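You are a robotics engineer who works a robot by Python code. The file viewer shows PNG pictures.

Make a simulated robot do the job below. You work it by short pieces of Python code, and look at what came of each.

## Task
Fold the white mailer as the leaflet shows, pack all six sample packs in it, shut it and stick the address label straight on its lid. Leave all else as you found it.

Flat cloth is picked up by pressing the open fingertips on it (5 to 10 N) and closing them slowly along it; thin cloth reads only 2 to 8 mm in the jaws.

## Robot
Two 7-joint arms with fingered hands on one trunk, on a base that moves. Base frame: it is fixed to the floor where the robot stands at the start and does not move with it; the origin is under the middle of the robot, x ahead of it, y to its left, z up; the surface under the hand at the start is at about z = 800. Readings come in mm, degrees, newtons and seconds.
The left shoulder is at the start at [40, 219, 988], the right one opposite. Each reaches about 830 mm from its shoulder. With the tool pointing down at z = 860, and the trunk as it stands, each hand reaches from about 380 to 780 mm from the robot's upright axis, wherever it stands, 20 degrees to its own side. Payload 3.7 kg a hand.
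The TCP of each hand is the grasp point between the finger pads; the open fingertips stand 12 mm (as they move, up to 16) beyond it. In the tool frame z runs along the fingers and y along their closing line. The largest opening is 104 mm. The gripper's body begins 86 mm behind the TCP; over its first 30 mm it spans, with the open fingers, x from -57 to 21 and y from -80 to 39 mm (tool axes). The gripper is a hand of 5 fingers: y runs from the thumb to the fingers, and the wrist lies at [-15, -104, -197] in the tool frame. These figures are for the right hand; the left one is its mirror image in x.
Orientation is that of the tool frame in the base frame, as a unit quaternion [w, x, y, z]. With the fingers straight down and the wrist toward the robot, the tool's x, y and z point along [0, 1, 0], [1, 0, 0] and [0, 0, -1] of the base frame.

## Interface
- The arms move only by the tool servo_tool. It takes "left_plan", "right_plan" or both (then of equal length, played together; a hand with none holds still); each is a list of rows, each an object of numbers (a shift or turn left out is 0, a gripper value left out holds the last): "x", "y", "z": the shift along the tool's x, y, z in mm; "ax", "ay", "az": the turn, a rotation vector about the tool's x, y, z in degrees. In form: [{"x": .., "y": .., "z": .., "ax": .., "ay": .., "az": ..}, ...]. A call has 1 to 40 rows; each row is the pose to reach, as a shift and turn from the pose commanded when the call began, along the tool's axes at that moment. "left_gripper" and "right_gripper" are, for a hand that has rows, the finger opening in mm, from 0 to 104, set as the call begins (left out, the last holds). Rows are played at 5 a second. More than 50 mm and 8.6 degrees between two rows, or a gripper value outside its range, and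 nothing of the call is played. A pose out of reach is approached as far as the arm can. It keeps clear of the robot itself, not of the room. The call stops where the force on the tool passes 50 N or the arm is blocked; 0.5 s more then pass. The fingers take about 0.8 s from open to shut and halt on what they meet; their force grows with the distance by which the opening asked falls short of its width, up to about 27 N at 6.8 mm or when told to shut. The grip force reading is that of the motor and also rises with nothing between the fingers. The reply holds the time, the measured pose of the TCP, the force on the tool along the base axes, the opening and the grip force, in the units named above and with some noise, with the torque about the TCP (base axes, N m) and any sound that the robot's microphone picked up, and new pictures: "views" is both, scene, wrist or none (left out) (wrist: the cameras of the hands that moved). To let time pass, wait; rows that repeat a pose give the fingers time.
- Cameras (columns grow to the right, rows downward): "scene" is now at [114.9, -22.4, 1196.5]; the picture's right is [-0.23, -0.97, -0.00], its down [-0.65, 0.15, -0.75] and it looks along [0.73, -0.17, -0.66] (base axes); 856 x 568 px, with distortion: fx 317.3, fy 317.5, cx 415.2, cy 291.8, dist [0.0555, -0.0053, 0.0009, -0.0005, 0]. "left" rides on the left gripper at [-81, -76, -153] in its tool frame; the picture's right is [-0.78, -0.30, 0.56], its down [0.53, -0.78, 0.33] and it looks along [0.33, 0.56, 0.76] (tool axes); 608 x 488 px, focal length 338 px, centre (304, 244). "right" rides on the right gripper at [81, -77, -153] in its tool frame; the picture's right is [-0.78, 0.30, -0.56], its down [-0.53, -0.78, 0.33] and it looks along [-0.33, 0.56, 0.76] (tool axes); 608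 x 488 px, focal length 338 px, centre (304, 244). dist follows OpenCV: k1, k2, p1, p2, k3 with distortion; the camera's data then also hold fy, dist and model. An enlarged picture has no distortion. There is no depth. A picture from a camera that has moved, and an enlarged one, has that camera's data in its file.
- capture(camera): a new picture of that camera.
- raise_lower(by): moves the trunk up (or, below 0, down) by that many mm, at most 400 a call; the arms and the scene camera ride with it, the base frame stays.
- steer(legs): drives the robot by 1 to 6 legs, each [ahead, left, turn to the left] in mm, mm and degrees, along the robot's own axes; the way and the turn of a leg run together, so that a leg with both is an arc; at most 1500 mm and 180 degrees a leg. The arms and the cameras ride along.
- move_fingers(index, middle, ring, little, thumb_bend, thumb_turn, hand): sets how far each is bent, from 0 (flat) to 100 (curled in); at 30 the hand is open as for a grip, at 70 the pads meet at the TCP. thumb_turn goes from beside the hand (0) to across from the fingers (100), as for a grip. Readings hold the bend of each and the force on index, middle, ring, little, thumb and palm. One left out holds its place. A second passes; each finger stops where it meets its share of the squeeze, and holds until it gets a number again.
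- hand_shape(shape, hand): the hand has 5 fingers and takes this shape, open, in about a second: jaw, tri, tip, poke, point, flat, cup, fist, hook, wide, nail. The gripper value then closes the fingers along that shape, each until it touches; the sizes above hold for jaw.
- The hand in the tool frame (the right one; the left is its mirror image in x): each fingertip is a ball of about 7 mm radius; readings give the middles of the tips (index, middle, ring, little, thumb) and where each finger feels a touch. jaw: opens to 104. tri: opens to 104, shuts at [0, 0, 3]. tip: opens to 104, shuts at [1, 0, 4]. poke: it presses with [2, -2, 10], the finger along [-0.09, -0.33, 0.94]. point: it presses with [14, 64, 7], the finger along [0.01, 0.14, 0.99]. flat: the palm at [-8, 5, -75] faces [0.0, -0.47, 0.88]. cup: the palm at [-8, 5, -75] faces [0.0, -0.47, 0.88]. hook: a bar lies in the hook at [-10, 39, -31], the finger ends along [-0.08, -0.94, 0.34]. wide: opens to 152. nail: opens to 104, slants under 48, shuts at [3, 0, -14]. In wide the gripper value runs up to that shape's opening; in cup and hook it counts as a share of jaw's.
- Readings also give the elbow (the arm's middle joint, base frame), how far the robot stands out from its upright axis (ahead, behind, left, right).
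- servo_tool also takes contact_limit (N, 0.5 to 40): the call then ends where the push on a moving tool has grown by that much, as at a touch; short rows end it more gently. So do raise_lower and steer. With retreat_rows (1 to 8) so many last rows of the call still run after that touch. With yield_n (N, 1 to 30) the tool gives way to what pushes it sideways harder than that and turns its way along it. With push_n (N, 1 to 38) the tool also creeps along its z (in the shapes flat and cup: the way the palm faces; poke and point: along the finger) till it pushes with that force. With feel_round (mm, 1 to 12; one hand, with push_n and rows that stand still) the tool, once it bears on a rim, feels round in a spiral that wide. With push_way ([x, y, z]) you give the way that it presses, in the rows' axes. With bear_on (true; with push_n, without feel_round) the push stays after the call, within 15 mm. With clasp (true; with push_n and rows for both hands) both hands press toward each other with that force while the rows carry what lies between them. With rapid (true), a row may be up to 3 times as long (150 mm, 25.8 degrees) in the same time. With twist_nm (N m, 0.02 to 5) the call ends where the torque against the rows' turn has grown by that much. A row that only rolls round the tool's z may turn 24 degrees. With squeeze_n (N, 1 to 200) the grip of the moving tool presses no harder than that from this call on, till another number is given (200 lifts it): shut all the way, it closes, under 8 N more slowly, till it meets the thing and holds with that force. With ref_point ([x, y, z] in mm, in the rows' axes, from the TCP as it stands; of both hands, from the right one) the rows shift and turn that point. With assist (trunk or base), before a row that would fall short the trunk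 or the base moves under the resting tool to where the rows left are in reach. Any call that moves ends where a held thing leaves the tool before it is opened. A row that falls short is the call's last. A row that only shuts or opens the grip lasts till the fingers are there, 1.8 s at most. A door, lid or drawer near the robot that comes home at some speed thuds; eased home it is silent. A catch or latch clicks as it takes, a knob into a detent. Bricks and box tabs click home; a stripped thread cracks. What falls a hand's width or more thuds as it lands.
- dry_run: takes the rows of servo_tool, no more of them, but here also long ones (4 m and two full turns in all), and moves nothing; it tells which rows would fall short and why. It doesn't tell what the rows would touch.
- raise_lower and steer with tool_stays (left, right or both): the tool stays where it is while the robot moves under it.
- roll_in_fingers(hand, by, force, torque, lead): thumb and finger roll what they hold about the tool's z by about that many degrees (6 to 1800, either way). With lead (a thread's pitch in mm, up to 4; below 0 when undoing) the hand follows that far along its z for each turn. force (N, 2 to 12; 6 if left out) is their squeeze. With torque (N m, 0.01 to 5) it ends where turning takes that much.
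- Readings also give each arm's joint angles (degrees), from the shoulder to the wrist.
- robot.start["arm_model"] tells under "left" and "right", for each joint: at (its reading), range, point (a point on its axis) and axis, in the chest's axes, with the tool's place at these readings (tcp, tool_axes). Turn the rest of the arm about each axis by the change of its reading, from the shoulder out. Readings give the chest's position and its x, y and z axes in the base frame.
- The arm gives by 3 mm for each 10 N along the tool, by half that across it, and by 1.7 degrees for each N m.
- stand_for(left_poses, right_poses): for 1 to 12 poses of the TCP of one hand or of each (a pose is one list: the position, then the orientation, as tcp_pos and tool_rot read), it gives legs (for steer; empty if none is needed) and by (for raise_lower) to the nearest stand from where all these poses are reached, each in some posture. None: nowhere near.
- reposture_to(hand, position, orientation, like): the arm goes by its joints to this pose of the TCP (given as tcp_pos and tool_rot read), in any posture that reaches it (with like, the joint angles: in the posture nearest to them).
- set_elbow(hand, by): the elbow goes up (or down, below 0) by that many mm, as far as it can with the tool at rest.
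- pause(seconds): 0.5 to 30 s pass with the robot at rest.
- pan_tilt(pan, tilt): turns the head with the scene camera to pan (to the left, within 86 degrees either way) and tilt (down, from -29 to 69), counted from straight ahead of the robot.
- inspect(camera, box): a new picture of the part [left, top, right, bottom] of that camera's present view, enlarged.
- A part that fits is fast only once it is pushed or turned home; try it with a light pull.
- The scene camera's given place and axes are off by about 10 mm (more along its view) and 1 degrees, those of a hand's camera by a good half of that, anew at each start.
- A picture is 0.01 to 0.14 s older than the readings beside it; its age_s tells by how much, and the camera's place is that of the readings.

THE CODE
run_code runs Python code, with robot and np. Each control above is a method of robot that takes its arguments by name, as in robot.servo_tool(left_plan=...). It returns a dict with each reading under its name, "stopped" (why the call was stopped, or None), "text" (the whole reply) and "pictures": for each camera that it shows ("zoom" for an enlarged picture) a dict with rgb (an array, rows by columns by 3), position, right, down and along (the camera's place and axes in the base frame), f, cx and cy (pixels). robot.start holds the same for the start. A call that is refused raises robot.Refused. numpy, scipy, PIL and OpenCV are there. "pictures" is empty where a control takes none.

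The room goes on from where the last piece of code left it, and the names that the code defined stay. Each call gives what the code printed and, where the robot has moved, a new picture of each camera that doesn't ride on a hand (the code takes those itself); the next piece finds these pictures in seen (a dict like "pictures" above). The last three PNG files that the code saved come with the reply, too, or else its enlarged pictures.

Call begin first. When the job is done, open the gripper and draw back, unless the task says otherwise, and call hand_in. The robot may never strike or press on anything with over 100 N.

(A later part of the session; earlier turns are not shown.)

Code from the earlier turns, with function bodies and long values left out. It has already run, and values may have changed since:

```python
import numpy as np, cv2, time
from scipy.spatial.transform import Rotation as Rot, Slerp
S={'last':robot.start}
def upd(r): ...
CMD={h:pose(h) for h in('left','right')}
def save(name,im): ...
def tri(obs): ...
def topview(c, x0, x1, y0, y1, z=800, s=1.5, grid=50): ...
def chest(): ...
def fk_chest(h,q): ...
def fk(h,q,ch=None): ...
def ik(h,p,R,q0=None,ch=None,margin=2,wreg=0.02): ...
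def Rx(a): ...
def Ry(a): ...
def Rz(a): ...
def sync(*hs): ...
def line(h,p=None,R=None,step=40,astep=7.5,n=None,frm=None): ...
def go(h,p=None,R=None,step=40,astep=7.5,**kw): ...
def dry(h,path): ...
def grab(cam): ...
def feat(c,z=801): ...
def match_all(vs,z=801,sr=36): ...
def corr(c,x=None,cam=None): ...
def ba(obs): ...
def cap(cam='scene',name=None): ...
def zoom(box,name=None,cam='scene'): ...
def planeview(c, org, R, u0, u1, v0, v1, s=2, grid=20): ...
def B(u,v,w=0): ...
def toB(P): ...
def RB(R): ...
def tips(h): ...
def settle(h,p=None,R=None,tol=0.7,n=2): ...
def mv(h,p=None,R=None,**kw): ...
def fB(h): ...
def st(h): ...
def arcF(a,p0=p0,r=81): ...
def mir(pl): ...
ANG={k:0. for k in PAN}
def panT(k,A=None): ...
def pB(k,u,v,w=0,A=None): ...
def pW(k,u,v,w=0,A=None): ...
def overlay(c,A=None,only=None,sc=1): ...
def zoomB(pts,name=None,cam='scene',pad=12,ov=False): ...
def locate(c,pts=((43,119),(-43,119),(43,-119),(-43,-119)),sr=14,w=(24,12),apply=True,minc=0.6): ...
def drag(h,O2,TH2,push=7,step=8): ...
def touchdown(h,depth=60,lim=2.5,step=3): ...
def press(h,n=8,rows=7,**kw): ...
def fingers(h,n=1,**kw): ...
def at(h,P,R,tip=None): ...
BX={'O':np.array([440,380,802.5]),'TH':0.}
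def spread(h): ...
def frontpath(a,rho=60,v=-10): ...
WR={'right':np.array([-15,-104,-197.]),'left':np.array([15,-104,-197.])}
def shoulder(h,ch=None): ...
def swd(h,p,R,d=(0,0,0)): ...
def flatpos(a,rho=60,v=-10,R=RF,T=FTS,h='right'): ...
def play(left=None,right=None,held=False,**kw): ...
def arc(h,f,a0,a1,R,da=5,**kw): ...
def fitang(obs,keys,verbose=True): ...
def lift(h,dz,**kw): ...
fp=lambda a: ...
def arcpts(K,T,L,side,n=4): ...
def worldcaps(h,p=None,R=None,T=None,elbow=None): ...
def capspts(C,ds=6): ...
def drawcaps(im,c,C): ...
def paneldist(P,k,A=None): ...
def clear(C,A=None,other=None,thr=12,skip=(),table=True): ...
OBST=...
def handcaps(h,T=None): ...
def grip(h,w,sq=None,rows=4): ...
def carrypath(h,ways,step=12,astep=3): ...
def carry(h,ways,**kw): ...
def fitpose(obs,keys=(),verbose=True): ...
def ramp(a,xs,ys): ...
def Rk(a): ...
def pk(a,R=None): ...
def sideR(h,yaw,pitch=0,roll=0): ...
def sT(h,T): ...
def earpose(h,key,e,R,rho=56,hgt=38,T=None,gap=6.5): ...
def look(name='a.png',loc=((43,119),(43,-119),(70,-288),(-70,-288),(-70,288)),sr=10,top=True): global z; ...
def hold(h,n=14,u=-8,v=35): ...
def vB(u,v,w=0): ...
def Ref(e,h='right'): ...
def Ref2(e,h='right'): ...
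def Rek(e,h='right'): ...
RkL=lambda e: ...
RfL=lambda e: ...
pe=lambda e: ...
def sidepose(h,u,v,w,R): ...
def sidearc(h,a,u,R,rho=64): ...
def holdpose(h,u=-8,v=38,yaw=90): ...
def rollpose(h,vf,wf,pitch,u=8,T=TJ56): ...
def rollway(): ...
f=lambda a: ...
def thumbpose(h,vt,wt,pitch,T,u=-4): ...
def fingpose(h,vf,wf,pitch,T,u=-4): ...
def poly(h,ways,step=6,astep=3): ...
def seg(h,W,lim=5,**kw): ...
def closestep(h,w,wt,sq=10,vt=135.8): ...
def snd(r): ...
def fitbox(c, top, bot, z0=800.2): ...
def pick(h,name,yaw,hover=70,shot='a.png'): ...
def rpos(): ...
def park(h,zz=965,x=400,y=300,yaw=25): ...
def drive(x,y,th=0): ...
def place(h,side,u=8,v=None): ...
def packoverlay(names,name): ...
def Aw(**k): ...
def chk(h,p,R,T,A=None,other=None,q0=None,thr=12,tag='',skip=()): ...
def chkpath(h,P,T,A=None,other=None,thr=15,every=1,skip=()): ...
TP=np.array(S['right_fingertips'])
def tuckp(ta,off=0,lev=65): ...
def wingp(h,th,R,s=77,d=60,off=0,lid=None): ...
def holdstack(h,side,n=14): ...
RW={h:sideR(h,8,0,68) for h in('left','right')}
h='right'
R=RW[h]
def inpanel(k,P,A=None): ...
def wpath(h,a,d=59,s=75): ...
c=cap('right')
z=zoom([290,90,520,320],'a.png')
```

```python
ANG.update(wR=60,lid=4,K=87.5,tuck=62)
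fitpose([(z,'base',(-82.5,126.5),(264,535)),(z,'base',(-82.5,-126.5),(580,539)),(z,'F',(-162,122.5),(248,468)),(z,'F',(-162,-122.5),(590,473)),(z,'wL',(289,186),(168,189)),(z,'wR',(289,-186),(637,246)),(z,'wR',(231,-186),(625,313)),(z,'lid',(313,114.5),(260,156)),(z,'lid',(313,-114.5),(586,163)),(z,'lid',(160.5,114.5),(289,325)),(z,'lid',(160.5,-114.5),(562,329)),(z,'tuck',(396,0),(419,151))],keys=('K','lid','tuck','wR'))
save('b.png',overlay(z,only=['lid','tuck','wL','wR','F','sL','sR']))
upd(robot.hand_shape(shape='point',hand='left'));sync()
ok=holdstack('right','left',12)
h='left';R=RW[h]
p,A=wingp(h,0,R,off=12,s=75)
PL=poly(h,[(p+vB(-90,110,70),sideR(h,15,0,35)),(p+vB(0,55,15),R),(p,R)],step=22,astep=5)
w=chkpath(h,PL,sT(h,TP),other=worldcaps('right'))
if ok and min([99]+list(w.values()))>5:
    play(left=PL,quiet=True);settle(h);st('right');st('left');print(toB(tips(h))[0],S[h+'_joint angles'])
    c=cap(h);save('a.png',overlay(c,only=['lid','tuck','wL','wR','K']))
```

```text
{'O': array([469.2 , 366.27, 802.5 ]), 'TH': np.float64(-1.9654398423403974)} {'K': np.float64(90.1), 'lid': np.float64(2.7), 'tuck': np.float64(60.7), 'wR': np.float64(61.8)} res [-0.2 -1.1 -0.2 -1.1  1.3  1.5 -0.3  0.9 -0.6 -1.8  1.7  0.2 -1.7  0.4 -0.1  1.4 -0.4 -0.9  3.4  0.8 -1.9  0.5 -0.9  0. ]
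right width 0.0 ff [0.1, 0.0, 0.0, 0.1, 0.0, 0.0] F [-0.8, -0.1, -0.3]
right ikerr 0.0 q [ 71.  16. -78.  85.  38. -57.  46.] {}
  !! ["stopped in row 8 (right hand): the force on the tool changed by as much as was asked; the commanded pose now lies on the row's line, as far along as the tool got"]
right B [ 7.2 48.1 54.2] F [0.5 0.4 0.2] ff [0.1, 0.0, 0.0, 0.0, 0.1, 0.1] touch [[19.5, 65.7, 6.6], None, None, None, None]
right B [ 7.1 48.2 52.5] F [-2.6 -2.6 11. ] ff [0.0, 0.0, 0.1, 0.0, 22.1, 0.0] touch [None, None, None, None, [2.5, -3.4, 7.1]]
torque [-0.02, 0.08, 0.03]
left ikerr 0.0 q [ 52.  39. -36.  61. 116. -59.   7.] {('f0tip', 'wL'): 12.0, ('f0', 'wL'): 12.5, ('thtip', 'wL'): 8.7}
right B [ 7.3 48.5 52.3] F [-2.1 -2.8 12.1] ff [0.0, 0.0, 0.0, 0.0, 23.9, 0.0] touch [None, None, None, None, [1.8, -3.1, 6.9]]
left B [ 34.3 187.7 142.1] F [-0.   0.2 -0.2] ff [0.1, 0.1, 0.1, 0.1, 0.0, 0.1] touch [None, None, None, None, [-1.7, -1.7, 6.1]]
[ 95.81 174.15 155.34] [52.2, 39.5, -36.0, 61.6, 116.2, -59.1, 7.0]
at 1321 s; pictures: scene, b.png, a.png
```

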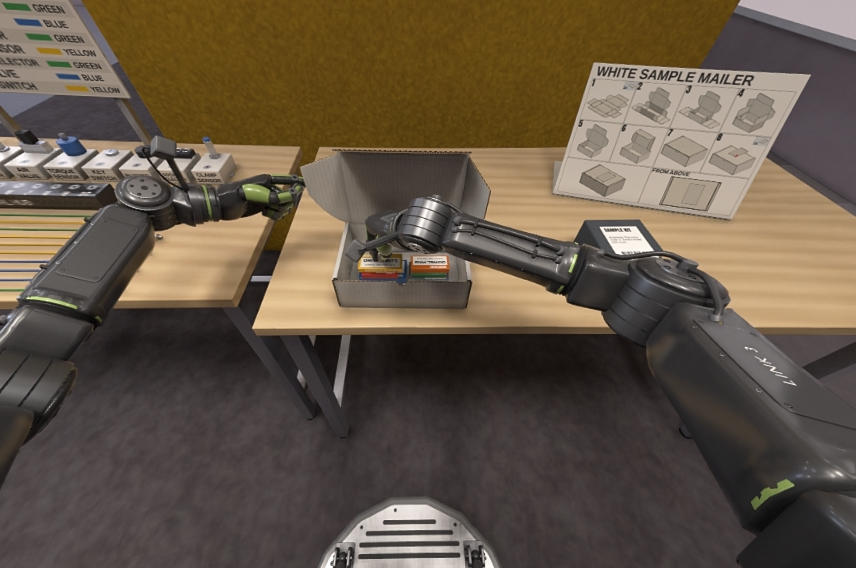

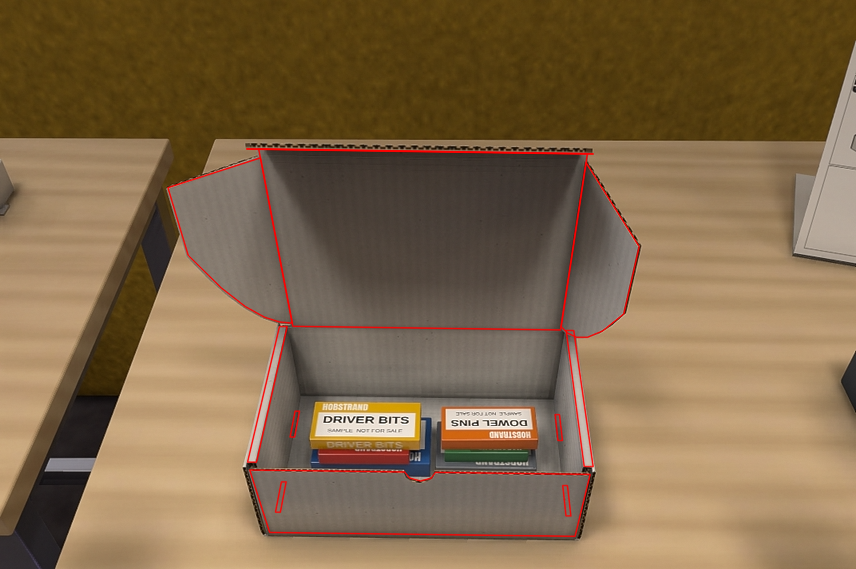

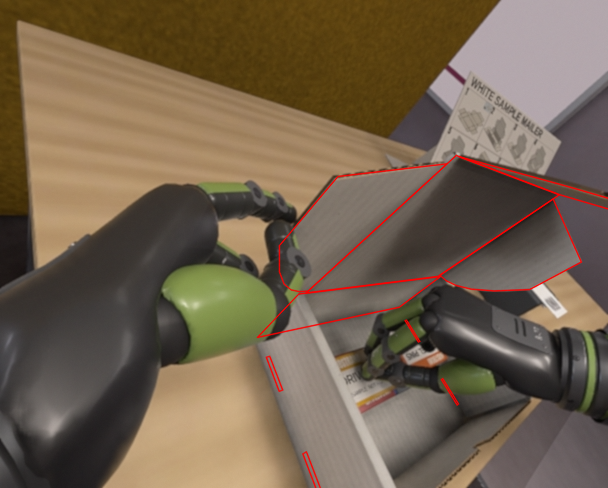

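```python
def wpath(h,a,d=58,s=75):
    lid=np.interp(a,[0,23,45,65,90,100],[2.7,11,12,8,4,3]);return wingp(h,a,RW[h],s=s,d=d,lid=lid)[0]
go(h,wpath(h,0),R,step=4,quiet=True)
r=arc(h,lambda a:wpath(h,a),0,30,R,da=2,contact_limit=6)
if not r['stopped']: r=arc(h,lambda a:wpath(h,a),30,65,R,da=3,contact_limit=6)
if not r['stopped']: r=arc(h,lambda a:wpath(h,a),65,92,R,da=3,contact_limit=6)
st('left');st('right')
c=cap('left');save('a.png',overlay(c,Aw(wL=92,lid=4),only=['lid','tuck','wL','wR','K','oL']))
z=zoom([250,90,520,320]);save('b.png',overlay(z,Aw(wL=92,lid=4),only=['lid','tuck','wL','wR','F']))
```

```text
30 meanF [2.68 0.32 0.04] ff [2.4, 0.0, 0.0, 0.0, 0.0, 0.0] None
65 meanF [ 1.89  1.57 -0.08] ff [2.1, 0.1, 0.0, 0.0, 0.0, 0.1] None
92 meanF [ 0.46  2.16 -0.03] ff [1.5, 0.0, 0.1, 0.0, 0.0, 0.1] None
left B [-43.1 133.5 138.6] F [1.  1.1 0.1] ff [1.5, 0.0, 0.1, 0.0, 0.0, 0.1] touch [[-20.0, 67.4, 4.8], None, None, None, None]
right B [ 7.3 48.5 52.1] F [-1.7 -1.7 12.5] ff [0.1, 0.0, 0.0, 0.1, 24.3, 0.0] touch [None, None, None, None, [1.9, -2.5, 6.9]]
at 1332 s; pictures: scene, a.png, b.png
```

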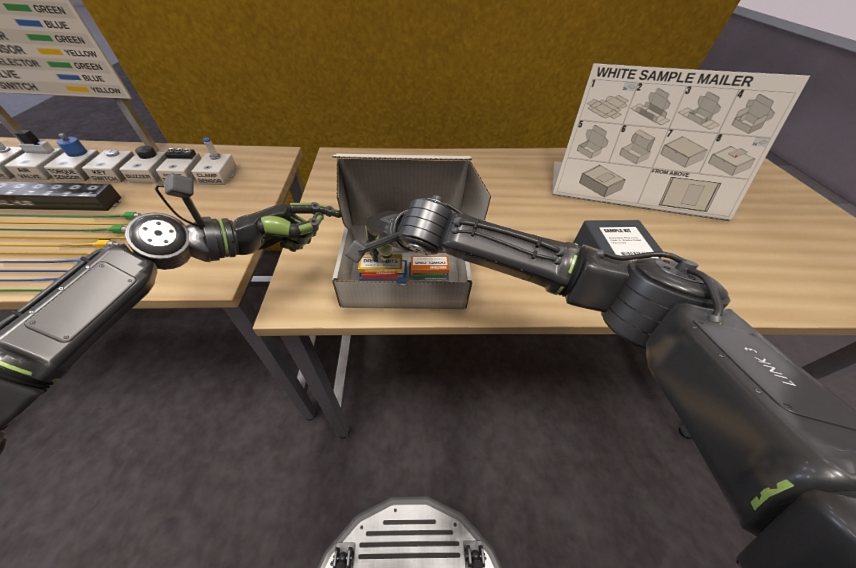

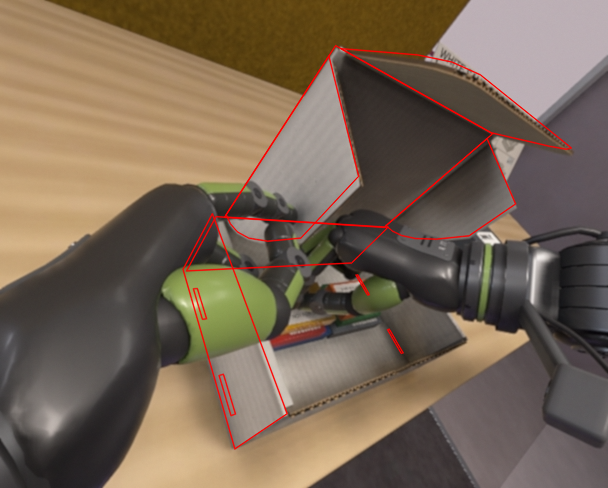

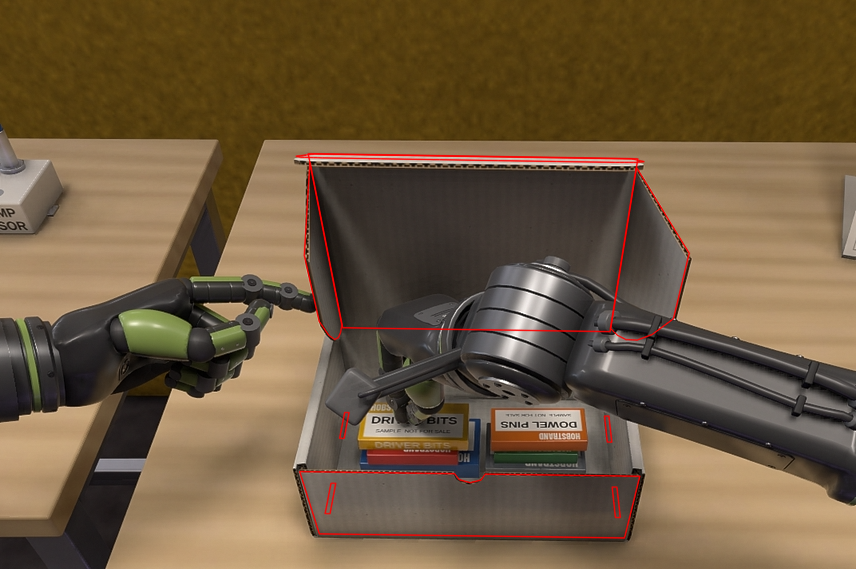

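```python
arc(h,lambda a:wingp(h,a,R,s=75,d=59,lid=4)[0],92,48,R,da=4)
go(h,CMD[h][0]+vB(-10,50,10),R,step=12,quiet=True)
go(h,CMD[h][0]+vB(-70,30,50),sideR(h,15,0,35),step=25,astep=5,quiet=True);park('left',zz=1000)
sync('right');go('right',CMD['right'][0]+[0,0,8],step=2,quiet=True);go('right',CMD['right'][0]+vB(-15,0,45),step=12,quiet=True);go('right',B(-90,-30,150),step=20,quiet=True);park('right',zz=1000)
z=zoom([290,110,520,320],'a.png');save('b.png',overlay(z,Aw(wL=60,lid=4),only=['lid','tuck','wL','wR','F','sL','sR']))
```

```text
48 meanF [-0.19  0.   -0.05] ff [0.0, 0.0, 0.0, 0.0, 0.1, 0.1] None
left at B [-182.74  283.63  198.4 ] q [54.5, 81.2, -34.9, 126.3, 85.8, -73.8, 18.4] elbow [1.7, 892.8, 1101.0] F [0.8, -0.2, -0.4] None
right at B [-172.55 -316.47  197.2 ] q [76.0, 84.9, -59.4, 126.0, 88.2, -68.7, 17.3] elbow [-32.1, -169.2, 1121.0] F [0.9, 0.9, 0.0] None
at 1349 s; pictures: scene, a.png, b.png
```

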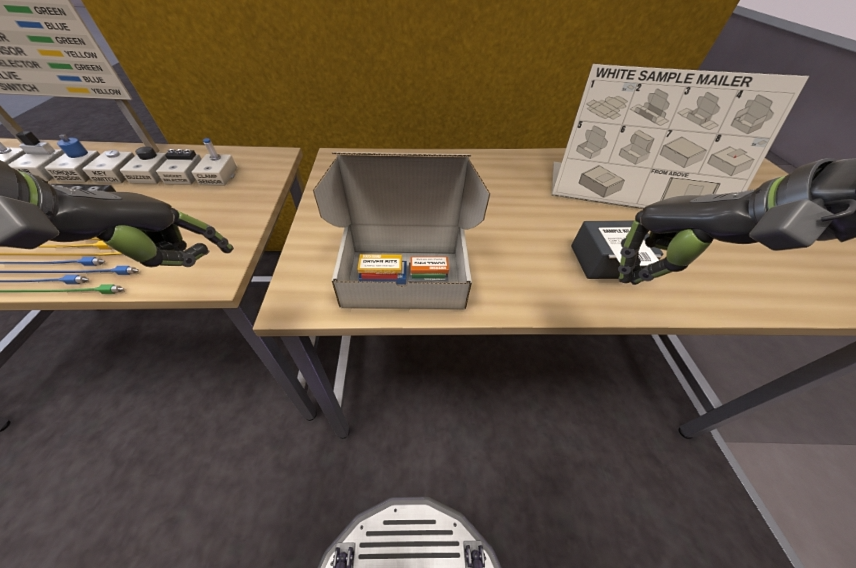

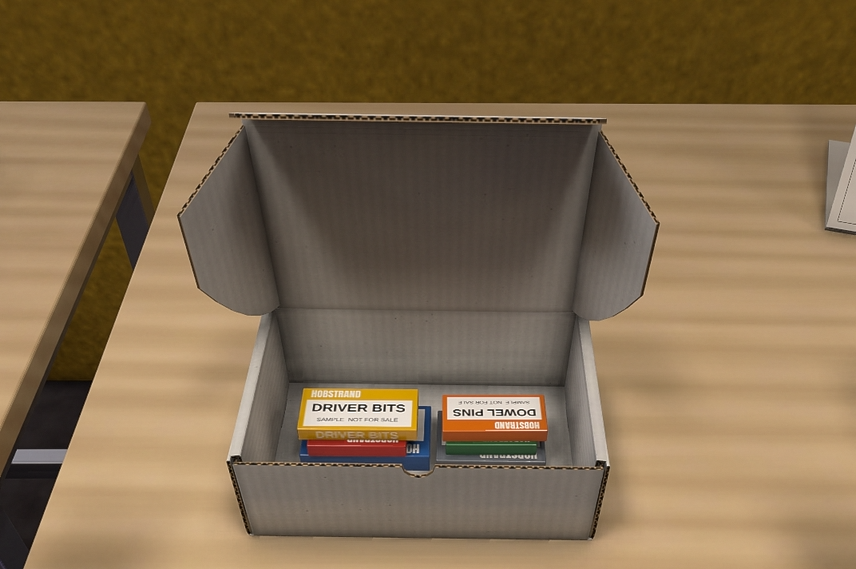

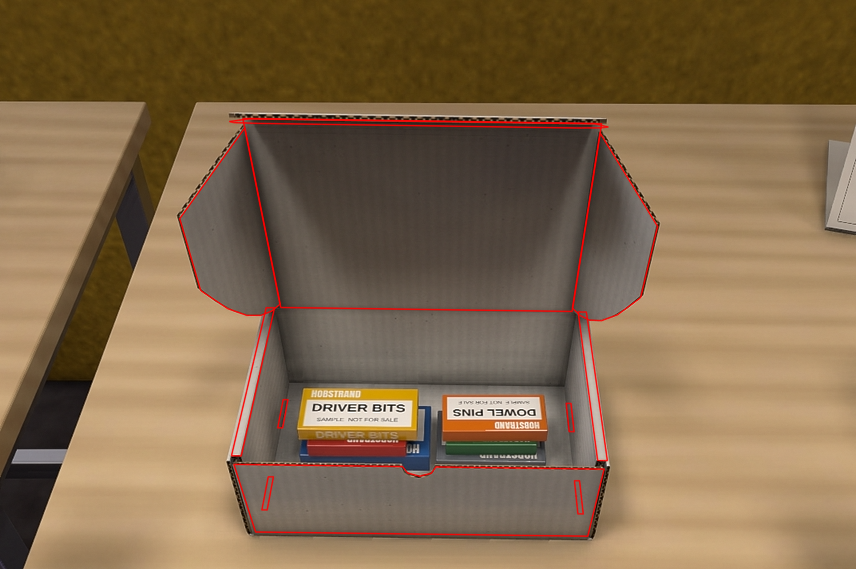

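```python
ANG.update(wL=60,wR=61.5,lid=3.5,tuck=59)
drive(-40,380,-2)
for hh in('left','right'):
    upd(robot.hand_shape(shape='tip',hand=hh));sync(hh);grip(hh,60,rows=5);print(S[hh+'_fingertips'])
TT={hh:np.array(S[hh+'_fingertips']) for hh in('left','right')}
def frame2(a,b):
    a=a/np.linalg.norm(a);b=b-a*(a@b);b/=np.linalg.norm(b);return np.c_[a,b,np.cross(a,b)]
def twopose(h,Pth,Pix,wd,T=None):
    # thumb centre at Pth, index along Pix; wrist swung toward direction wd
    T=TT[h] if T is None else T
    R=frame2(Pix-Pth,wd)@frame2(T[0]-T[4],WR[h]-T[4]).T
    return Pix-R@T[0],R
def lidpose(h,phi,tau,th=94,up=0,L=25,d=45,vv=92,out=0,sw=30,el=8):
    sg=1 if h=='left' else -1;k='wL' if sg>0 else 'wR'
    A=Aw(lid=phi,tuck=tau,wL=th,wR=th)
    Pix=pW('tuck',319.5+L,sg*vv,-9.3-up,A)
    D=np.linalg.norm(TT[h][0]-TT[h][4])
    from scipy.optimize import brentq
    s=brentq(lambda s:np.linalg.norm(pW(k,160.5+s,sg*(114.5+d),-9.3,A)-Pix)-D,60,170)
    Pth=pW(k,160.5+s,sg*(114.5+d),-9.3,A)
    wd=vB(-np.sin(np.radians(sw)),sg*np.cos(np.radians(sw)),np.tan(np.radians(el)))
    p,R=twopose(h,Pth,Pix,wd)
    return p+vB(0,sg*out,0),R,A,s
for hh in('right','left'):
    q=None
    for phi,tau in [(4,60),(15,74),(30,74),(45,70),(58,66)]:
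        p,R,A,s=lidpose(hh,phi,tau);q,_=chk(hh,p,R,TT[hh],A,None,q,thr=12,tag=(phi,round(s),toB(p+R@WR[hh]).round()))
```

```text
[-42.2, 384.3, -2.2] None []
left width 60.3 ff [0.0, 0.0, 0.0, 0.0, 0.1, 0.1] F [0.5, -0.4, -0.6]
[[-0.6, 36.4, 4.0], [9.6, -3.4, -47.3], [25.0, -6.5, -55.6], [35.3, -8.6, -61.8], [0.3, -38.2, 3.2]]
right width 60.3 ff [0.0, 0.0, 0.0, 0.0, 0.0, 0.0] F [-0.5, -0.1, 0.4]
[[-0.2, 37.0, 4.0], [-9.7, -2.7, -47.0], [-25.3, -6.6, -55.9], [-35.6, -8.3, -60.9], [0.1, -38.3, 3.6]]
(4, 116, array([ -77., -301.,  232.])) right q [ 77.  60. -90. 103.  47.  21.  37.] err 0.0 0.0 swd 413 {('f0', 'tuck'): 10.0, ('f0tip', 'tuck'): 0.0, ('f1', 'tuck'): 10.5, ('thtip', 'wR'): -0.5}
(15, 109, array([ -96., -305.,  187.])) right q [ 67.  61. -86. 104.  47.  32.  20.] err 0.0 0.0 swd 408 {('f0tip', 'tuck'): -0.0, ('f1', 'tuck'): 11.5, ('thtip', 'wR'): -0.5}
(30, 109, array([-107., -310.,  141.])) right q [ 61.  60. -86. 102.  40.  46.   9.] err 0.0 0.0 swd 417 {('f0tip', 'tuck'): 0.0, ('thtip', 'wR'): -0.5}
(45, 111, array([-107., -317.,  102.])) right q [ 57.  58. -88.  96.  32.  58.   2.] err 0.0 0.0 swd 437 {('f0tip', 'tuck'): 0.0, ('thtip', 'wR'): -0.5}
(58, 113, array([ -98., -322.,   72.])) right q [ 56.  55. -89.  90.  24.  67.  -3.] err 0.0 0.0 swd 461 {('f0tip', 'tuck'): -0.0, ('thtip', 'oR'): 11.5, ('thtip', 'sR'): 9.6, ('thtip', 'wR'): -0.5}
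(4, 117, array([-77., 301., 233.])) left q [ 29.  35. -16. 103. 105. -37. -46.] err 0.0 0.0 swd 413 {('f0', 'tuck'): 10.4, ('f0tip', 'tuck'): 0.0, ('f1', 'tuck'): 10.9, ('thtip', 'wL'): -0.5}
(15, 110, array([-96., 304., 187.])) left q [ 19.  26.  -6. 104. 114. -44. -72.] err 0.0 0.0 swd 408 {('f0tip', 'tuck'): -0.0, ('f1', 'tuck'): 11.9, ('thtip', 'wL'): -0.5}
(30, 110, array([-108.,  310.,  142.])) left q [ 13.  19.   1. 102. 122. -57. -95.] err 0.0 0.0 swd 416 {('f0tip', 'tuck'): 0.0, ('thtip', 'wL'): -0.5}
(45, 112, array([-107.,  316.,  102.])) left q [  11.   16.    3.   96.  127.  -71. -112.] err 0.0 0.0 swd 437 {('f0tip', 'tuck'): 0.0, ('thtip', 'wL'): -0.5}
(58, 114, array([-99., 322.,  72.])) left q [  12.   15.    3.   90.  128.  -82. -125.] err 0.0 0.0 swd 460 {('f0tip', 'tuck'): -0.0, ('thtip', 'oL'): 11.7, ('thtip', 'sL'): 9.9, ('thtip', 'wL'): -0.5, ('cam', 'table'): 8.6}
at 1358 s; pictures: scene
```

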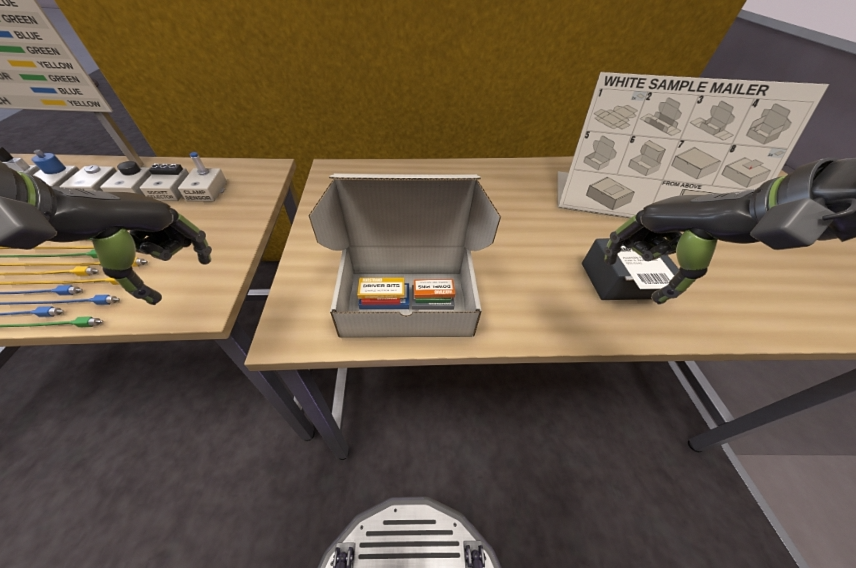

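```python
OBST['disp']=((420,-165,800),(590,-20,890))
def lidpose(h,phi,tau,th=94,up=0,L=25,d=45,vv=92,out=0,sw=10):
    sg=1 if h=='left' else -1;k='wL' if sg>0 else 'wR'
    A=Aw(lid=phi,tuck=tau,wL=th,wR=th)
    Pix=pW('tuck',319.5+L,sg*vv,-9.3-up,A)
    D=np.linalg.norm(TT[h][0]-TT[h][4])
    from scipy.optimize import brentq
    s=brentq(lambda s:np.linalg.norm(pW(k,160.5+s,sg*(114.5+d),-9.3,A)-Pix)-D,60,170)
    Pth=pW(k,160.5+s,sg*(114.5+d),-9.3,A)
    n=RB(panT('lid',A)[0])[:,2]
    wd=vB(0,sg,0)*np.cos(np.radians(sw))+n*np.sin(np.radians(sw))
    p,R=twopose(h,Pth,Pix,wd)
    return p+vB(0,sg*out,0),R,A,s
for sw in (10,-5,-20):
  for hh in('right',):
    q=np.array([80,50,-60,90,110,-50,0.])
    for phi,tau in [(4,60),(15,74),(30,74),(45,70),(58,66)]:
        p,R,A,s=lidpose(hh,phi,tau,sw=sw);q,_=chk(hh,p,R,TT[hh],A,None,q,thr=14,tag=(sw,phi,toB(p+R@WR[hh]).round()));
    print('elbow',fk(hh,q)[2][3])
```

```text
(10, 4, array([  -2., -329.,  217.])) right q [ 42.  33. -25.  80. 134. -57. -60.] err 0.0 0.0 swd 493 {('f0', 'tuck'): 12.2, ('f0tip', 'tuck'): 0.0, ('f1', 'tuck'): 13.4, ('thtip', 'wR'): -0.5}
(10, 15, array([ -27., -329.,  190.])) right q [ 34.  32. -19.  85. 135. -60. -76.] err 0.0 0.0 swd 476 {('f0', 'tuck'): 13.4, ('f0tip', 'tuck'): -0.0, ('f1', 'tuck'): 13.4, ('thtip', 'wR'): -0.5}
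(10, 30, array([ -52., -329.,  159.])) right q [ 26.  29. -13.  89. 135. -66. -93.] err 0.0 0.0 swd 463 {('f0', 'tuck'): 13.4, ('f0tip', 'tuck'): 0.0, ('f1', 'tuck'): 13.4, ('thtip', 'wR'): -0.5}
(10, 45, array([ -69., -329.,  124.])) right q [  20.   27.  -10.   89.  135.  -73. -110.] err 0.0 0.0 swd 462 {('f0', 'tuck'): 13.1, ('f0tip', 'tuck'): 0.0, ('f1', 'tuck'): 13.4, ('thtip', 'wR'): -0.5}
(10, 58, array([ -77., -329.,   91.])) right q [  17.   24.   -8.   87.  134.  -80. -125.] err 0.0 0.0 swd 470 {('f0', 'tuck'): 12.8, ('f0tip', 'tuck'): -0.0, ('f1', 'tuck'): 13.4, ('thtip', 'eFR'): 13.5, ('thtip', 'oR'): 12.5, ('thtip', 'sR'): 10.2, ('thtip', 'iR'): 12.7, ('thtip', 'wR'): -0.5}
elbow [ 90.5   28.12 854.41]
(-5, 4, array([  47., -331.,  200.])) right q [ 51.  28. -29.  61. 142. -74. -61.] err 0.0 0.0 swd 545 {('f1', 'lid'): 13.6, ('f0', 'tuck'): 13.1, ('f0tip', 'tuck'): 0.0, ('f1', 'tuck'): 12.1, ('f1', 'wR'): 13.6, ('thtip', 'wR'): -0.5}
(-5, 15, array([  26., -331.,  187.])) right q [ 45.  29. -25.  68. 141. -77. -74.] err 0.0 0.0 swd 528 {('f1', 'lid'): 13.7, ('f2', 'lid'): 12.4, ('f0', 'tuck'): 13.4, ('f0tip', 'tuck'): -0.0, ('f1', 'tuck'): 11.9, ('f1', 'wR'): 11.8, ('f1tip', 'wR'): 13.8, ('f2', 'wR'): 13.1, ('thtip', 'wR'): -0.5}
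(-5, 30, array([   1., -331.,  169.])) right q [ 38.  29. -21.  75. 140. -80. -88.] err 0.0 0.0 swd 509 {('f1', 'lid'): 13.7, ('f2', 'lid'): 12.4, ('f0', 'tuck'): 13.4, ('f0tip', 'tuck'): 0.0, ('f1', 'tuck'): 11.9, ('f1', 'wR'): 11.8, ('f1tip', 'wR'): 13.8, ('f2', 'wR'): 13.1, ('thtip', 'wR'): -0.5}
(-5, 45, array([ -21., -331.,  147.])) right q [  32.   29.  -19.   79.  138.  -84. -103.] err 0.0 0.0 swd 497 {('f1', 'lid'): 13.6, ('f2', 'lid'): 12.9, ('f0', 'tuck'): 13.4, ('f0tip', 'tuck'): 0.0, ('f1', 'tuck'): 12.0, ('f1', 'wR'): 12.3, ('f2', 'wR'): 13.7, ('thtip', 'wR'): -0.5}
(-5, 58, array([ -34., -331.,  123.])) right q [  28.   29.  -17.   80.  135.  -87. -116.] err 0.0 0.0 swd 493 {('f1', 'lid'): 13.6, ('f2', 'lid'): 13.6, ('f0', 'tuck'): 13.3, ('f0tip', 'tuck'): -0.0, ('f1', 'tuck'): 12.0, ('thtip', 'eFR'): 13.7, ('thtip', 'oR'): 13.2, ('thtip', 'sR'): 10.3, ('thtip', 'iR'): 12.7, ('f1', 'wR'): 12.9, ('thtip', 'wR'): -0.5}
elbow [134.03   8.18 886.58]
(-20, 4, array([  91., -322.,  180.])) right q [ 60.  20. -31.  39. 145. -93. -61.] err 0.0 0.0 swd 589 {('f1', 'lid'): 6.6, ('f1tip', 'lid'): 9.5, ('f2', 'lid'): 9.3, ('f0', 'tuck'): 13.5, ('f0tip', 'tuck'): 0.0, ('f1', 'tuck'): 9.0, ('f1tip', 'tuck'): 12.7, ('f2', 'tuck'): 13.3, ('f1', 'wR'): 7.1, ('f1tip', 'wR'): 9.1, ('f2', 'wR'): 9.6, ('f2tip', 'wR'): 13.1, ('thtip', 'wR'): -0.5}
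(-20, 15, array([  75., -321.,  178.])) right q [ 55.  22. -29.  47. 143. -95. -72.] err 0.0 0.0 swd 575 {('f1', 'lid'): 6.0, ('f1tip', 'lid'): 10.6, ('f2', 'lid'): 6.7, ('f0', 'tuck'): 13.0, ('f0tip', 'tuck'): -0.0, ('f1', 'tuck'): 8.0, ('f1tip', 'tuck'): 13.1, ('f2', 'tuck'): 11.1, ('f1', 'wR'): 5.6, ('f1tip', 'wR'): 7.6, ('f2', 'wR'): 7.3, ('f2tip', 'wR'): 12.2, ('thtip', 'wR'): -0.5}
(-20, 30, array([  50., -321.,  173.])) right q [ 49.  25. -27.  58. 141. -95. -84.] err 0.0 0.0 swd 552 {('f1', 'lid'): 6.0, ('f1tip', 'lid'): 10.6, ('f2', 'lid'): 6.7, ('f0', 'tuck'): 13.0, ('f0tip', 'tuck'): 0.0, ('f1', 'tuck'): 8.0, ('f1tip', 'tuck'): 13.1, ('f2', 'tuck'): 11.1, ('f1', 'wR'): 5.6, ('f1tip', 'wR'): 7.6, ('f2', 'wR'): 7.3, ('f2tip', 'wR'): 12.2, ('thtip', 'wR'): -0.5}
(-20, 45, array([  25., -321.,  163.])) right q [ 43.  27. -25.  66. 137. -96. -97.] err 0.0 0.0 swd 532 {('f1', 'lid'): 6.1, ('f1tip', 'lid'): 10.3, ('f2', 'lid'): 7.5, ('f0', 'tuck'): 13.2, ('f0tip', 'tuck'): 0.0, ('f1', 'tuck'): 8.5, ('f1tip', 'tuck'): 12.9, ('f2', 'tuck'): 11.6, ('f1', 'wR'): 6.0, ('f1tip', 'wR'): 8.0, ('f2', 'wR'): 8.1, ('f2tip', 'wR'): 12.4, ('thtip', 'wR'): -0.5}
(-20, 58, array([   7., -322.,  148.])) right q [  39.   28.  -24.   71.  134.  -97. -109.] err 0.0 0.0 swd 520 {('f1', 'lid'): 6.2, ('f1tip', 'lid'): 9.9, ('f2', 'lid'): 8.4, ('f0', 'tuck'): 13.4, ('f0tip', 'tuck'): -0.0, ('f1', 'tuck'): 8.7, ('f1tip', 'tuck'): 12.8, ('f2', 'tuck'): 12.2, ('thtip', 'eFR'): 13.7, ('thtip', 'oR'): 13.2, ('thtip', 'sR'): 10.3, ('thtip', 'iR'): 12.7, ('f1', 'wR'): 6.5, ('f1tip', 'wR'): 8.5, ('f2', 'wR'): 8.9, ('f2tip', 'wR'): 12.7, ('thtip', 'wR'): -0.5}
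elbow [175.72  12.25 914.53]
at 1358 s; pictures: none, as the robot has not moved
```

```python
SW=lambda phi: float(np.interp(phi,[4,58],[15,-12]))
PP2={}
for hh in('left','right'):
    sg=1 if hh=='left' else -1
    p,R,A,s=lidpose(hh,5,59,up=10,out=48,sw=15)
    sync(hh)
    PP2[hh]=poly(hh,[(p+vB(-110,sg*50,25),Rot.from_matrix([CMD[hh][1],R]).mean().as_matrix()),(p+vB(-10,sg*35,5),R),(p,R)],step=20,astep=4)
    w=chkpath(hh,PP2[hh],TT[hh],thr=25)
    q=None;qs=[]
    for x in PP2[hh][::4]: q=ik(hh,*x,q)[0];qs.append(q[4:].round())
    print(np.array(qs).T, len(PP2[hh]))
    print(dry(hh,PP2[hh][:40])['stopped'])
```

```text
left ikerr 0.0 q [ 40.  40. -21.  82. 134. -57. -54.] {('thtip', 'wL'): 12.6}
[[ 88.  98. 109. 122. 131.]
 [-69. -56. -46. -47. -58.]
 [ 17.   8.  -3. -28. -48.]] 20
every row is in reach
left fingertips at the last pose, as now bent (base frame): [[528.0, 504.0, 1068.0], [514.0, 568.0, 1055.0], [527.0, 581.0, 1051.0], [536.0, 590.0, 1050.0], [499.0, 534.0, 1006.0]]
None
right ikerr 0.0 q [ 49.  49. -41.  82. 154. -49. -68.] {('thtip', 'wR'): 14.5}
[[ 90.  99. 111. 132. 146. 151.]
 [-65. -53. -41. -35. -44. -53.]
 [ 16.   8.  -3. -30. -53. -65.]] 22
every row is in reach
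right fingertips at the last pose, as now bent (base frame): [[516.0, 225.0, 1070.0], [499.0, 163.0, 1057.0], [510.0, 149.0, 1053.0], [519.0, 140.0, 1052.0], [487.0, 196.0, 1007.0]]
None
at 1358 s; pictures: scene
```

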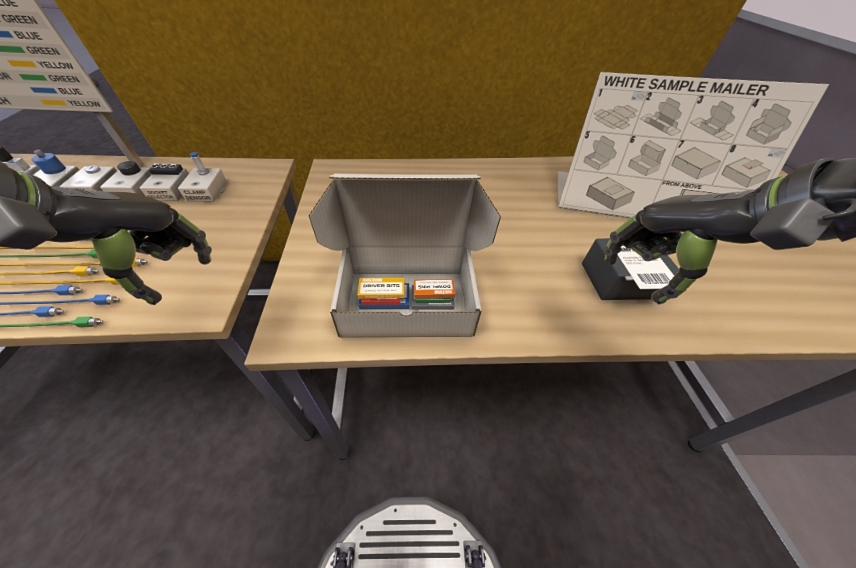

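```python
play(left=PP2['left'],right=PP2['right'],quiet=True)
for hh in('left','right'): settle(hh);print(hh,S[hh+'_joint angles'],S[hh+'_elbow'],toB(tips(hh))[[0,4]])
ON=['lid','tuck','wL','wR','F','sL','sR','oL','oR']
cl=cap('left');cr=cap('right');z=zoom([280,140,530,345])
save('a.png',np.hstack([overlay(cl,only=ON),overlay(cr,only=ON)]));save('b.png',overlay(z,only=ON))
```

```text
left [40.4, 41.0, -21.8, 83.1, 135.4, -55.8, -54.4] [189.6, 792.7, 951.6] [[ 53.59 137.74 266.51]
 [ 25.11 166.03 203.62]]
right [43.6, 44.8, -30.3, 84.0, 143.0, -51.3, -60.4] [156.1, -61.9, 969.6] [[  52.52 -138.74  267.81]
 [  24.31 -167.06  203.99]]
at 1365 s; pictures: scene, a.png, b.png
```

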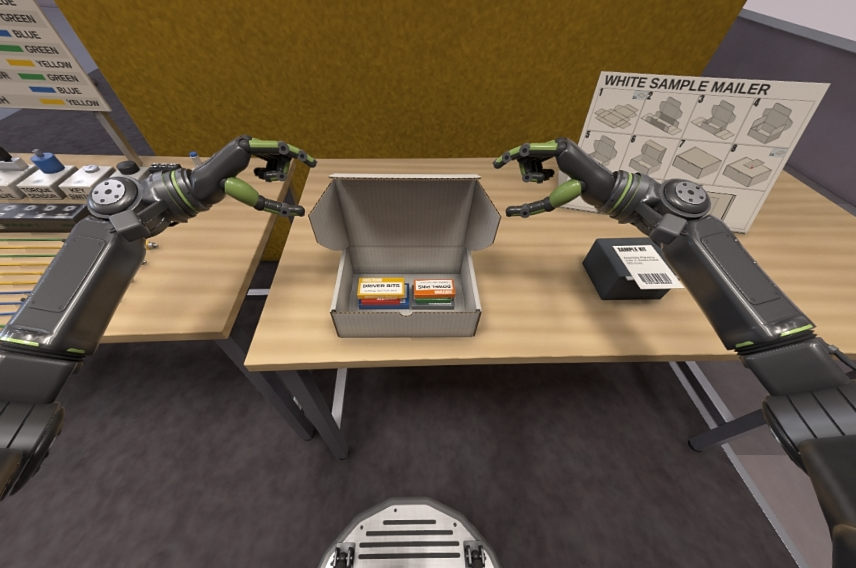

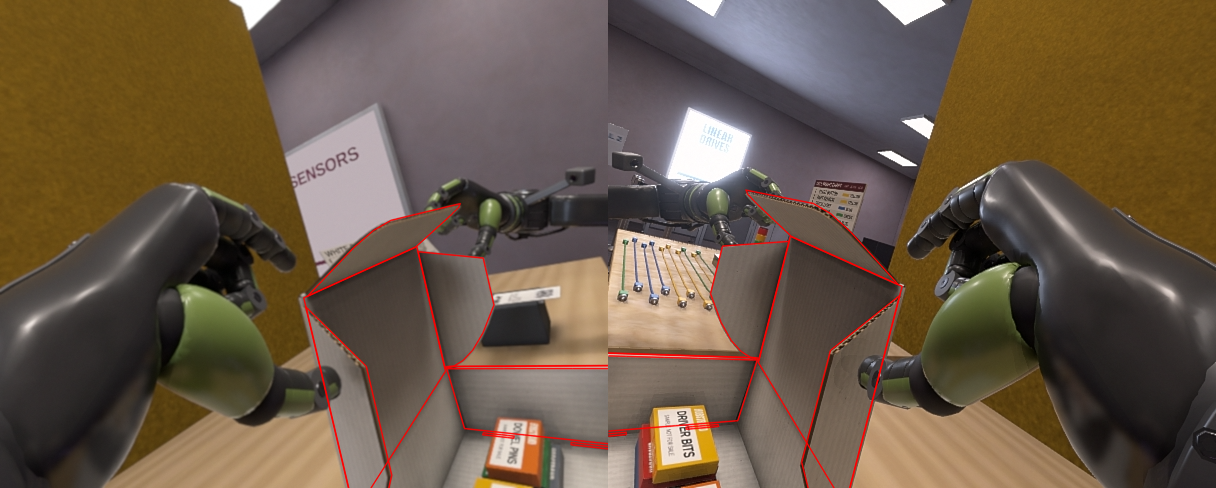

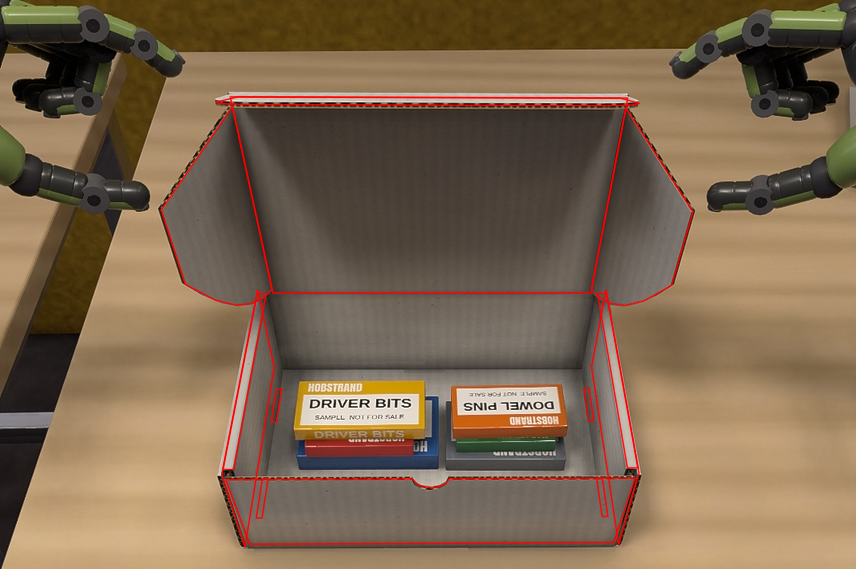

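```python
for hh in('left','right'): grip(hh,66,rows=5)
upd(robot.pause(seconds=0.5))
TT={hh:np.array(S[hh+'_fingertips']) for hh in('left','right')};print(TT['left'][[0,4]],TT['right'][[0,4]])
def both(f,ts,**kw):
    P={hh:[f(hh,t) for t in ts] for hh in('left','right')}
    for hh in P: P[hh]=line(hh,*P[hh][0],step=5,astep=2)[:-1]+P[hh]
    n=max(len(v) for v in P.values())
    for hh in P: P[hh]=[P[hh][0]]*(n-len(P[hh]))+P[hh]+[P[hh][-1]]*3
    r=play(left=P['left'],right=P['right'],quiet=True,**kw)
    for hh in P: print(hh,'meanF',(np.array(r.get(hh+'_mean force',r[hh+'_ft_force']))@Rz(BX['TH'])).round(1),'ff',S[hh+'_finger forces'],'ix,th',toB(tips(hh))[[0,4]].round(1).tolist())
    print(r['stopped'],snd(r));return r
def look(A=None,box=(280,140,530,345)):
    global cl,cr,z
    cl=cap('left');cr=cap('right');z=zoom(list(box))
    save('a.png',np.hstack([overlay(cl,A,only=ON),overlay(cr,A,only=ON)]));save('b.png',overlay(z,A,only=ON))
both(lambda hh,t: lidpose(hh,np.interp(t,[48,30,10,0],[5,5,8,8]),59,up=7,out=t,sw=15)[:2],np.linspace(45,0,16),contact_limit=5)
look(Aw(wL=94,wR=94,lid=8))
```

```text
left width 66.3 ff [0.0, 0.0, 0.1, 0.0, 0.0, 0.0] F [-1.1, -0.4, 0.2]
right width 66.4 ff [0.0, 0.0, 0.1, 0.1, 0.0, 0.1] F [-0.4, 0.5, -0.1]
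[[ -0.3  40.3   3.6]
 [  0.7 -41.5   2.5]] [[  0.   40.    3.8]
 [ -0.1 -40.8   3. ]]
left meanF [-0.2  1.6  0.4] ff [0.8, 0.0, 0.0, 0.1, 1.5, 0.0] ix,th [[52.0, 90.0, 262.8], [25.3, 118.7, 191.1]]
right meanF [-0.1 -1.  -0.2] ff [0.1, 0.0, 0.0, 0.1, 1.4, 0.0] ix,th [[50.5, -90.9, 264.4], [24.5, -119.9, 193.6]]
None []
at 1373 s; pictures: scene, a.png, b.png
```

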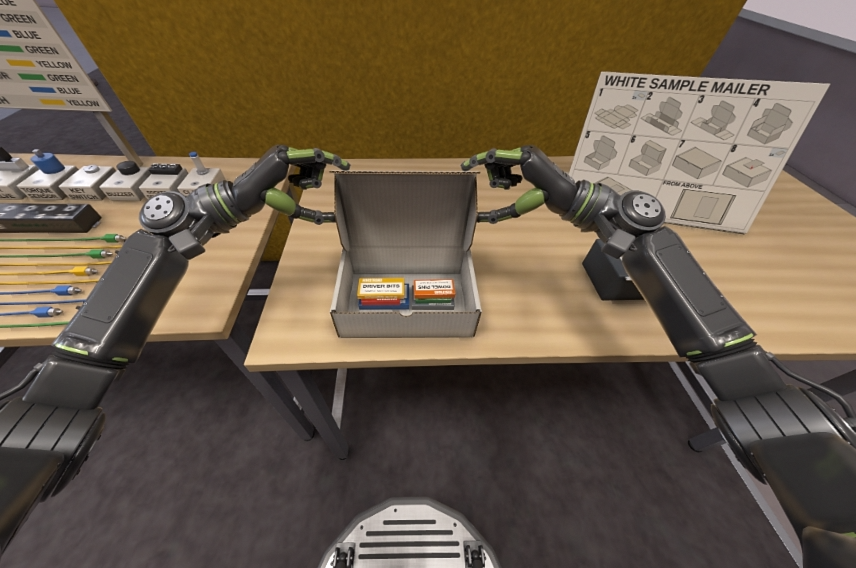

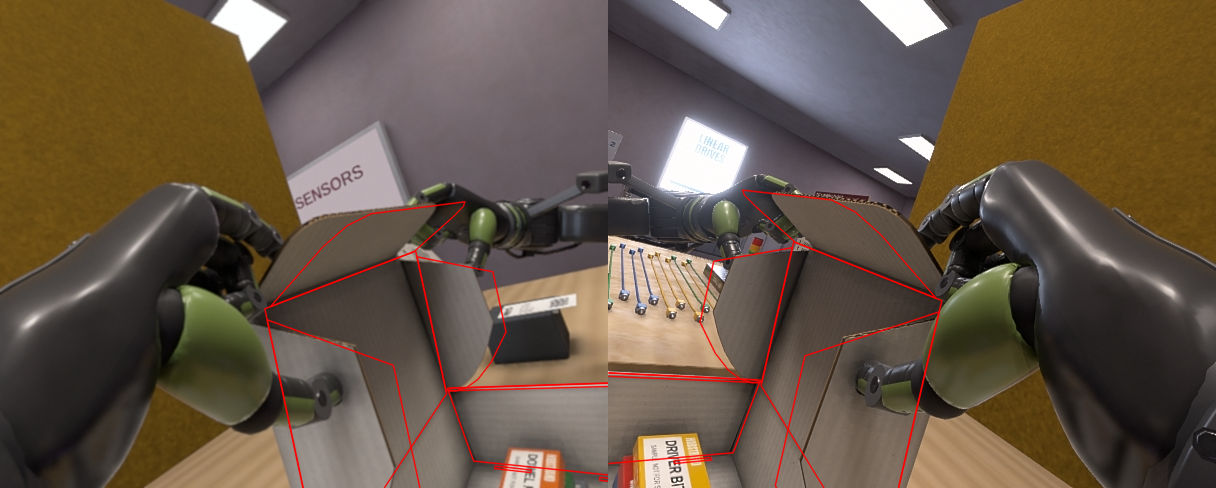

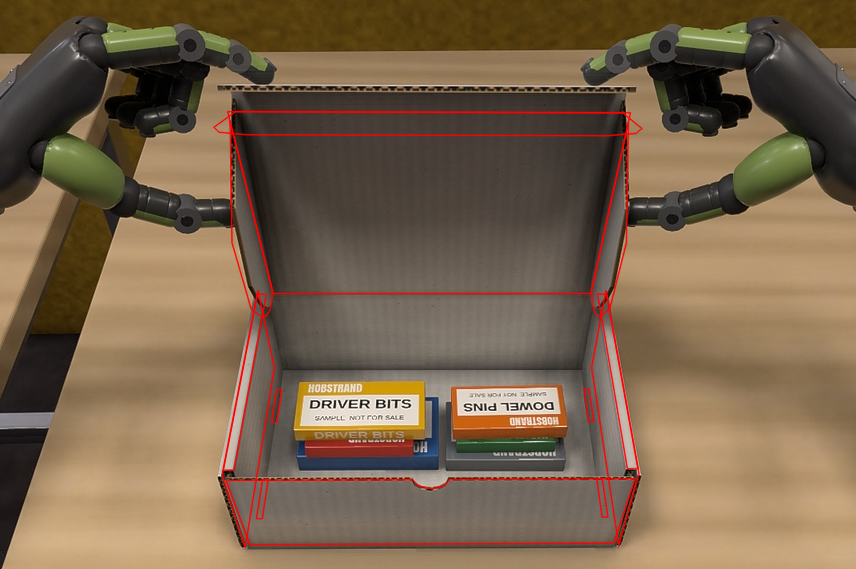

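```python
ANG.update(wL=94,wR=94,lid=2)
fitang([(cl,'wR',(289,-186),(477,263)),(cl,'wR',(231,-186),(492,327)),(cl,'lid',(319.5,-114.5),(402,253)),(cl,'wL',(289,186),(358,348)),(cr,'wL',(289,186),(728-608,258)),(cr,'wL',(231,186),(713-608,318)),(cr,'lid',(319.5,114.5),(809-608,245)),(cr,'wR',(289,-186),(846-608,338)),(z,'tuck',(396,0),(427,91))],['lid','wL','wR','tuck'])
for hh,k in(('left','wL'),('right','wR')):
    print(hh,inpanel('tuck',tips(hh)[0])-[319.5,0,0],inpanel(k,tips(hh)[4])-[160.5,114.5 if hh=='left' else -114.5,0],S[hh+'_touch'])
save('a.png',np.hstack([overlay(cl,only=ON),overlay(cr,only=ON)]))
a=zoom([332,235,372,275]);b=zoom([445,235,485,275]);save('b.png',np.hstack([a['rgb'],b['rgb']]))
```

```text
{'lid': np.float64(1.3), 'wL': np.float64(93.2), 'wR': np.float64(91.3), 'tuck': np.float64(58.4)} res [-2.7  2.1  2.5 -4.6 -2.3  1.   1.3  0.4  4.8 -2.7 -1.4 -4.5  0.2  0.1 -3.4  3.   0.8 -0. ]
left [32.93 90.03 -8.49] [112.47  51.77  -7.05] [[-1.1, 33.3, 4.7], None, None, None, [-3.6, -41.6, 10.0]]
right [ 34.98 -90.9   -9.1 ] [115.   -52.66  -6.67] [None, None, None, None, [2.7, -39.6, 8.2]]
at 1373 s; pictures: a.png, b.png
```

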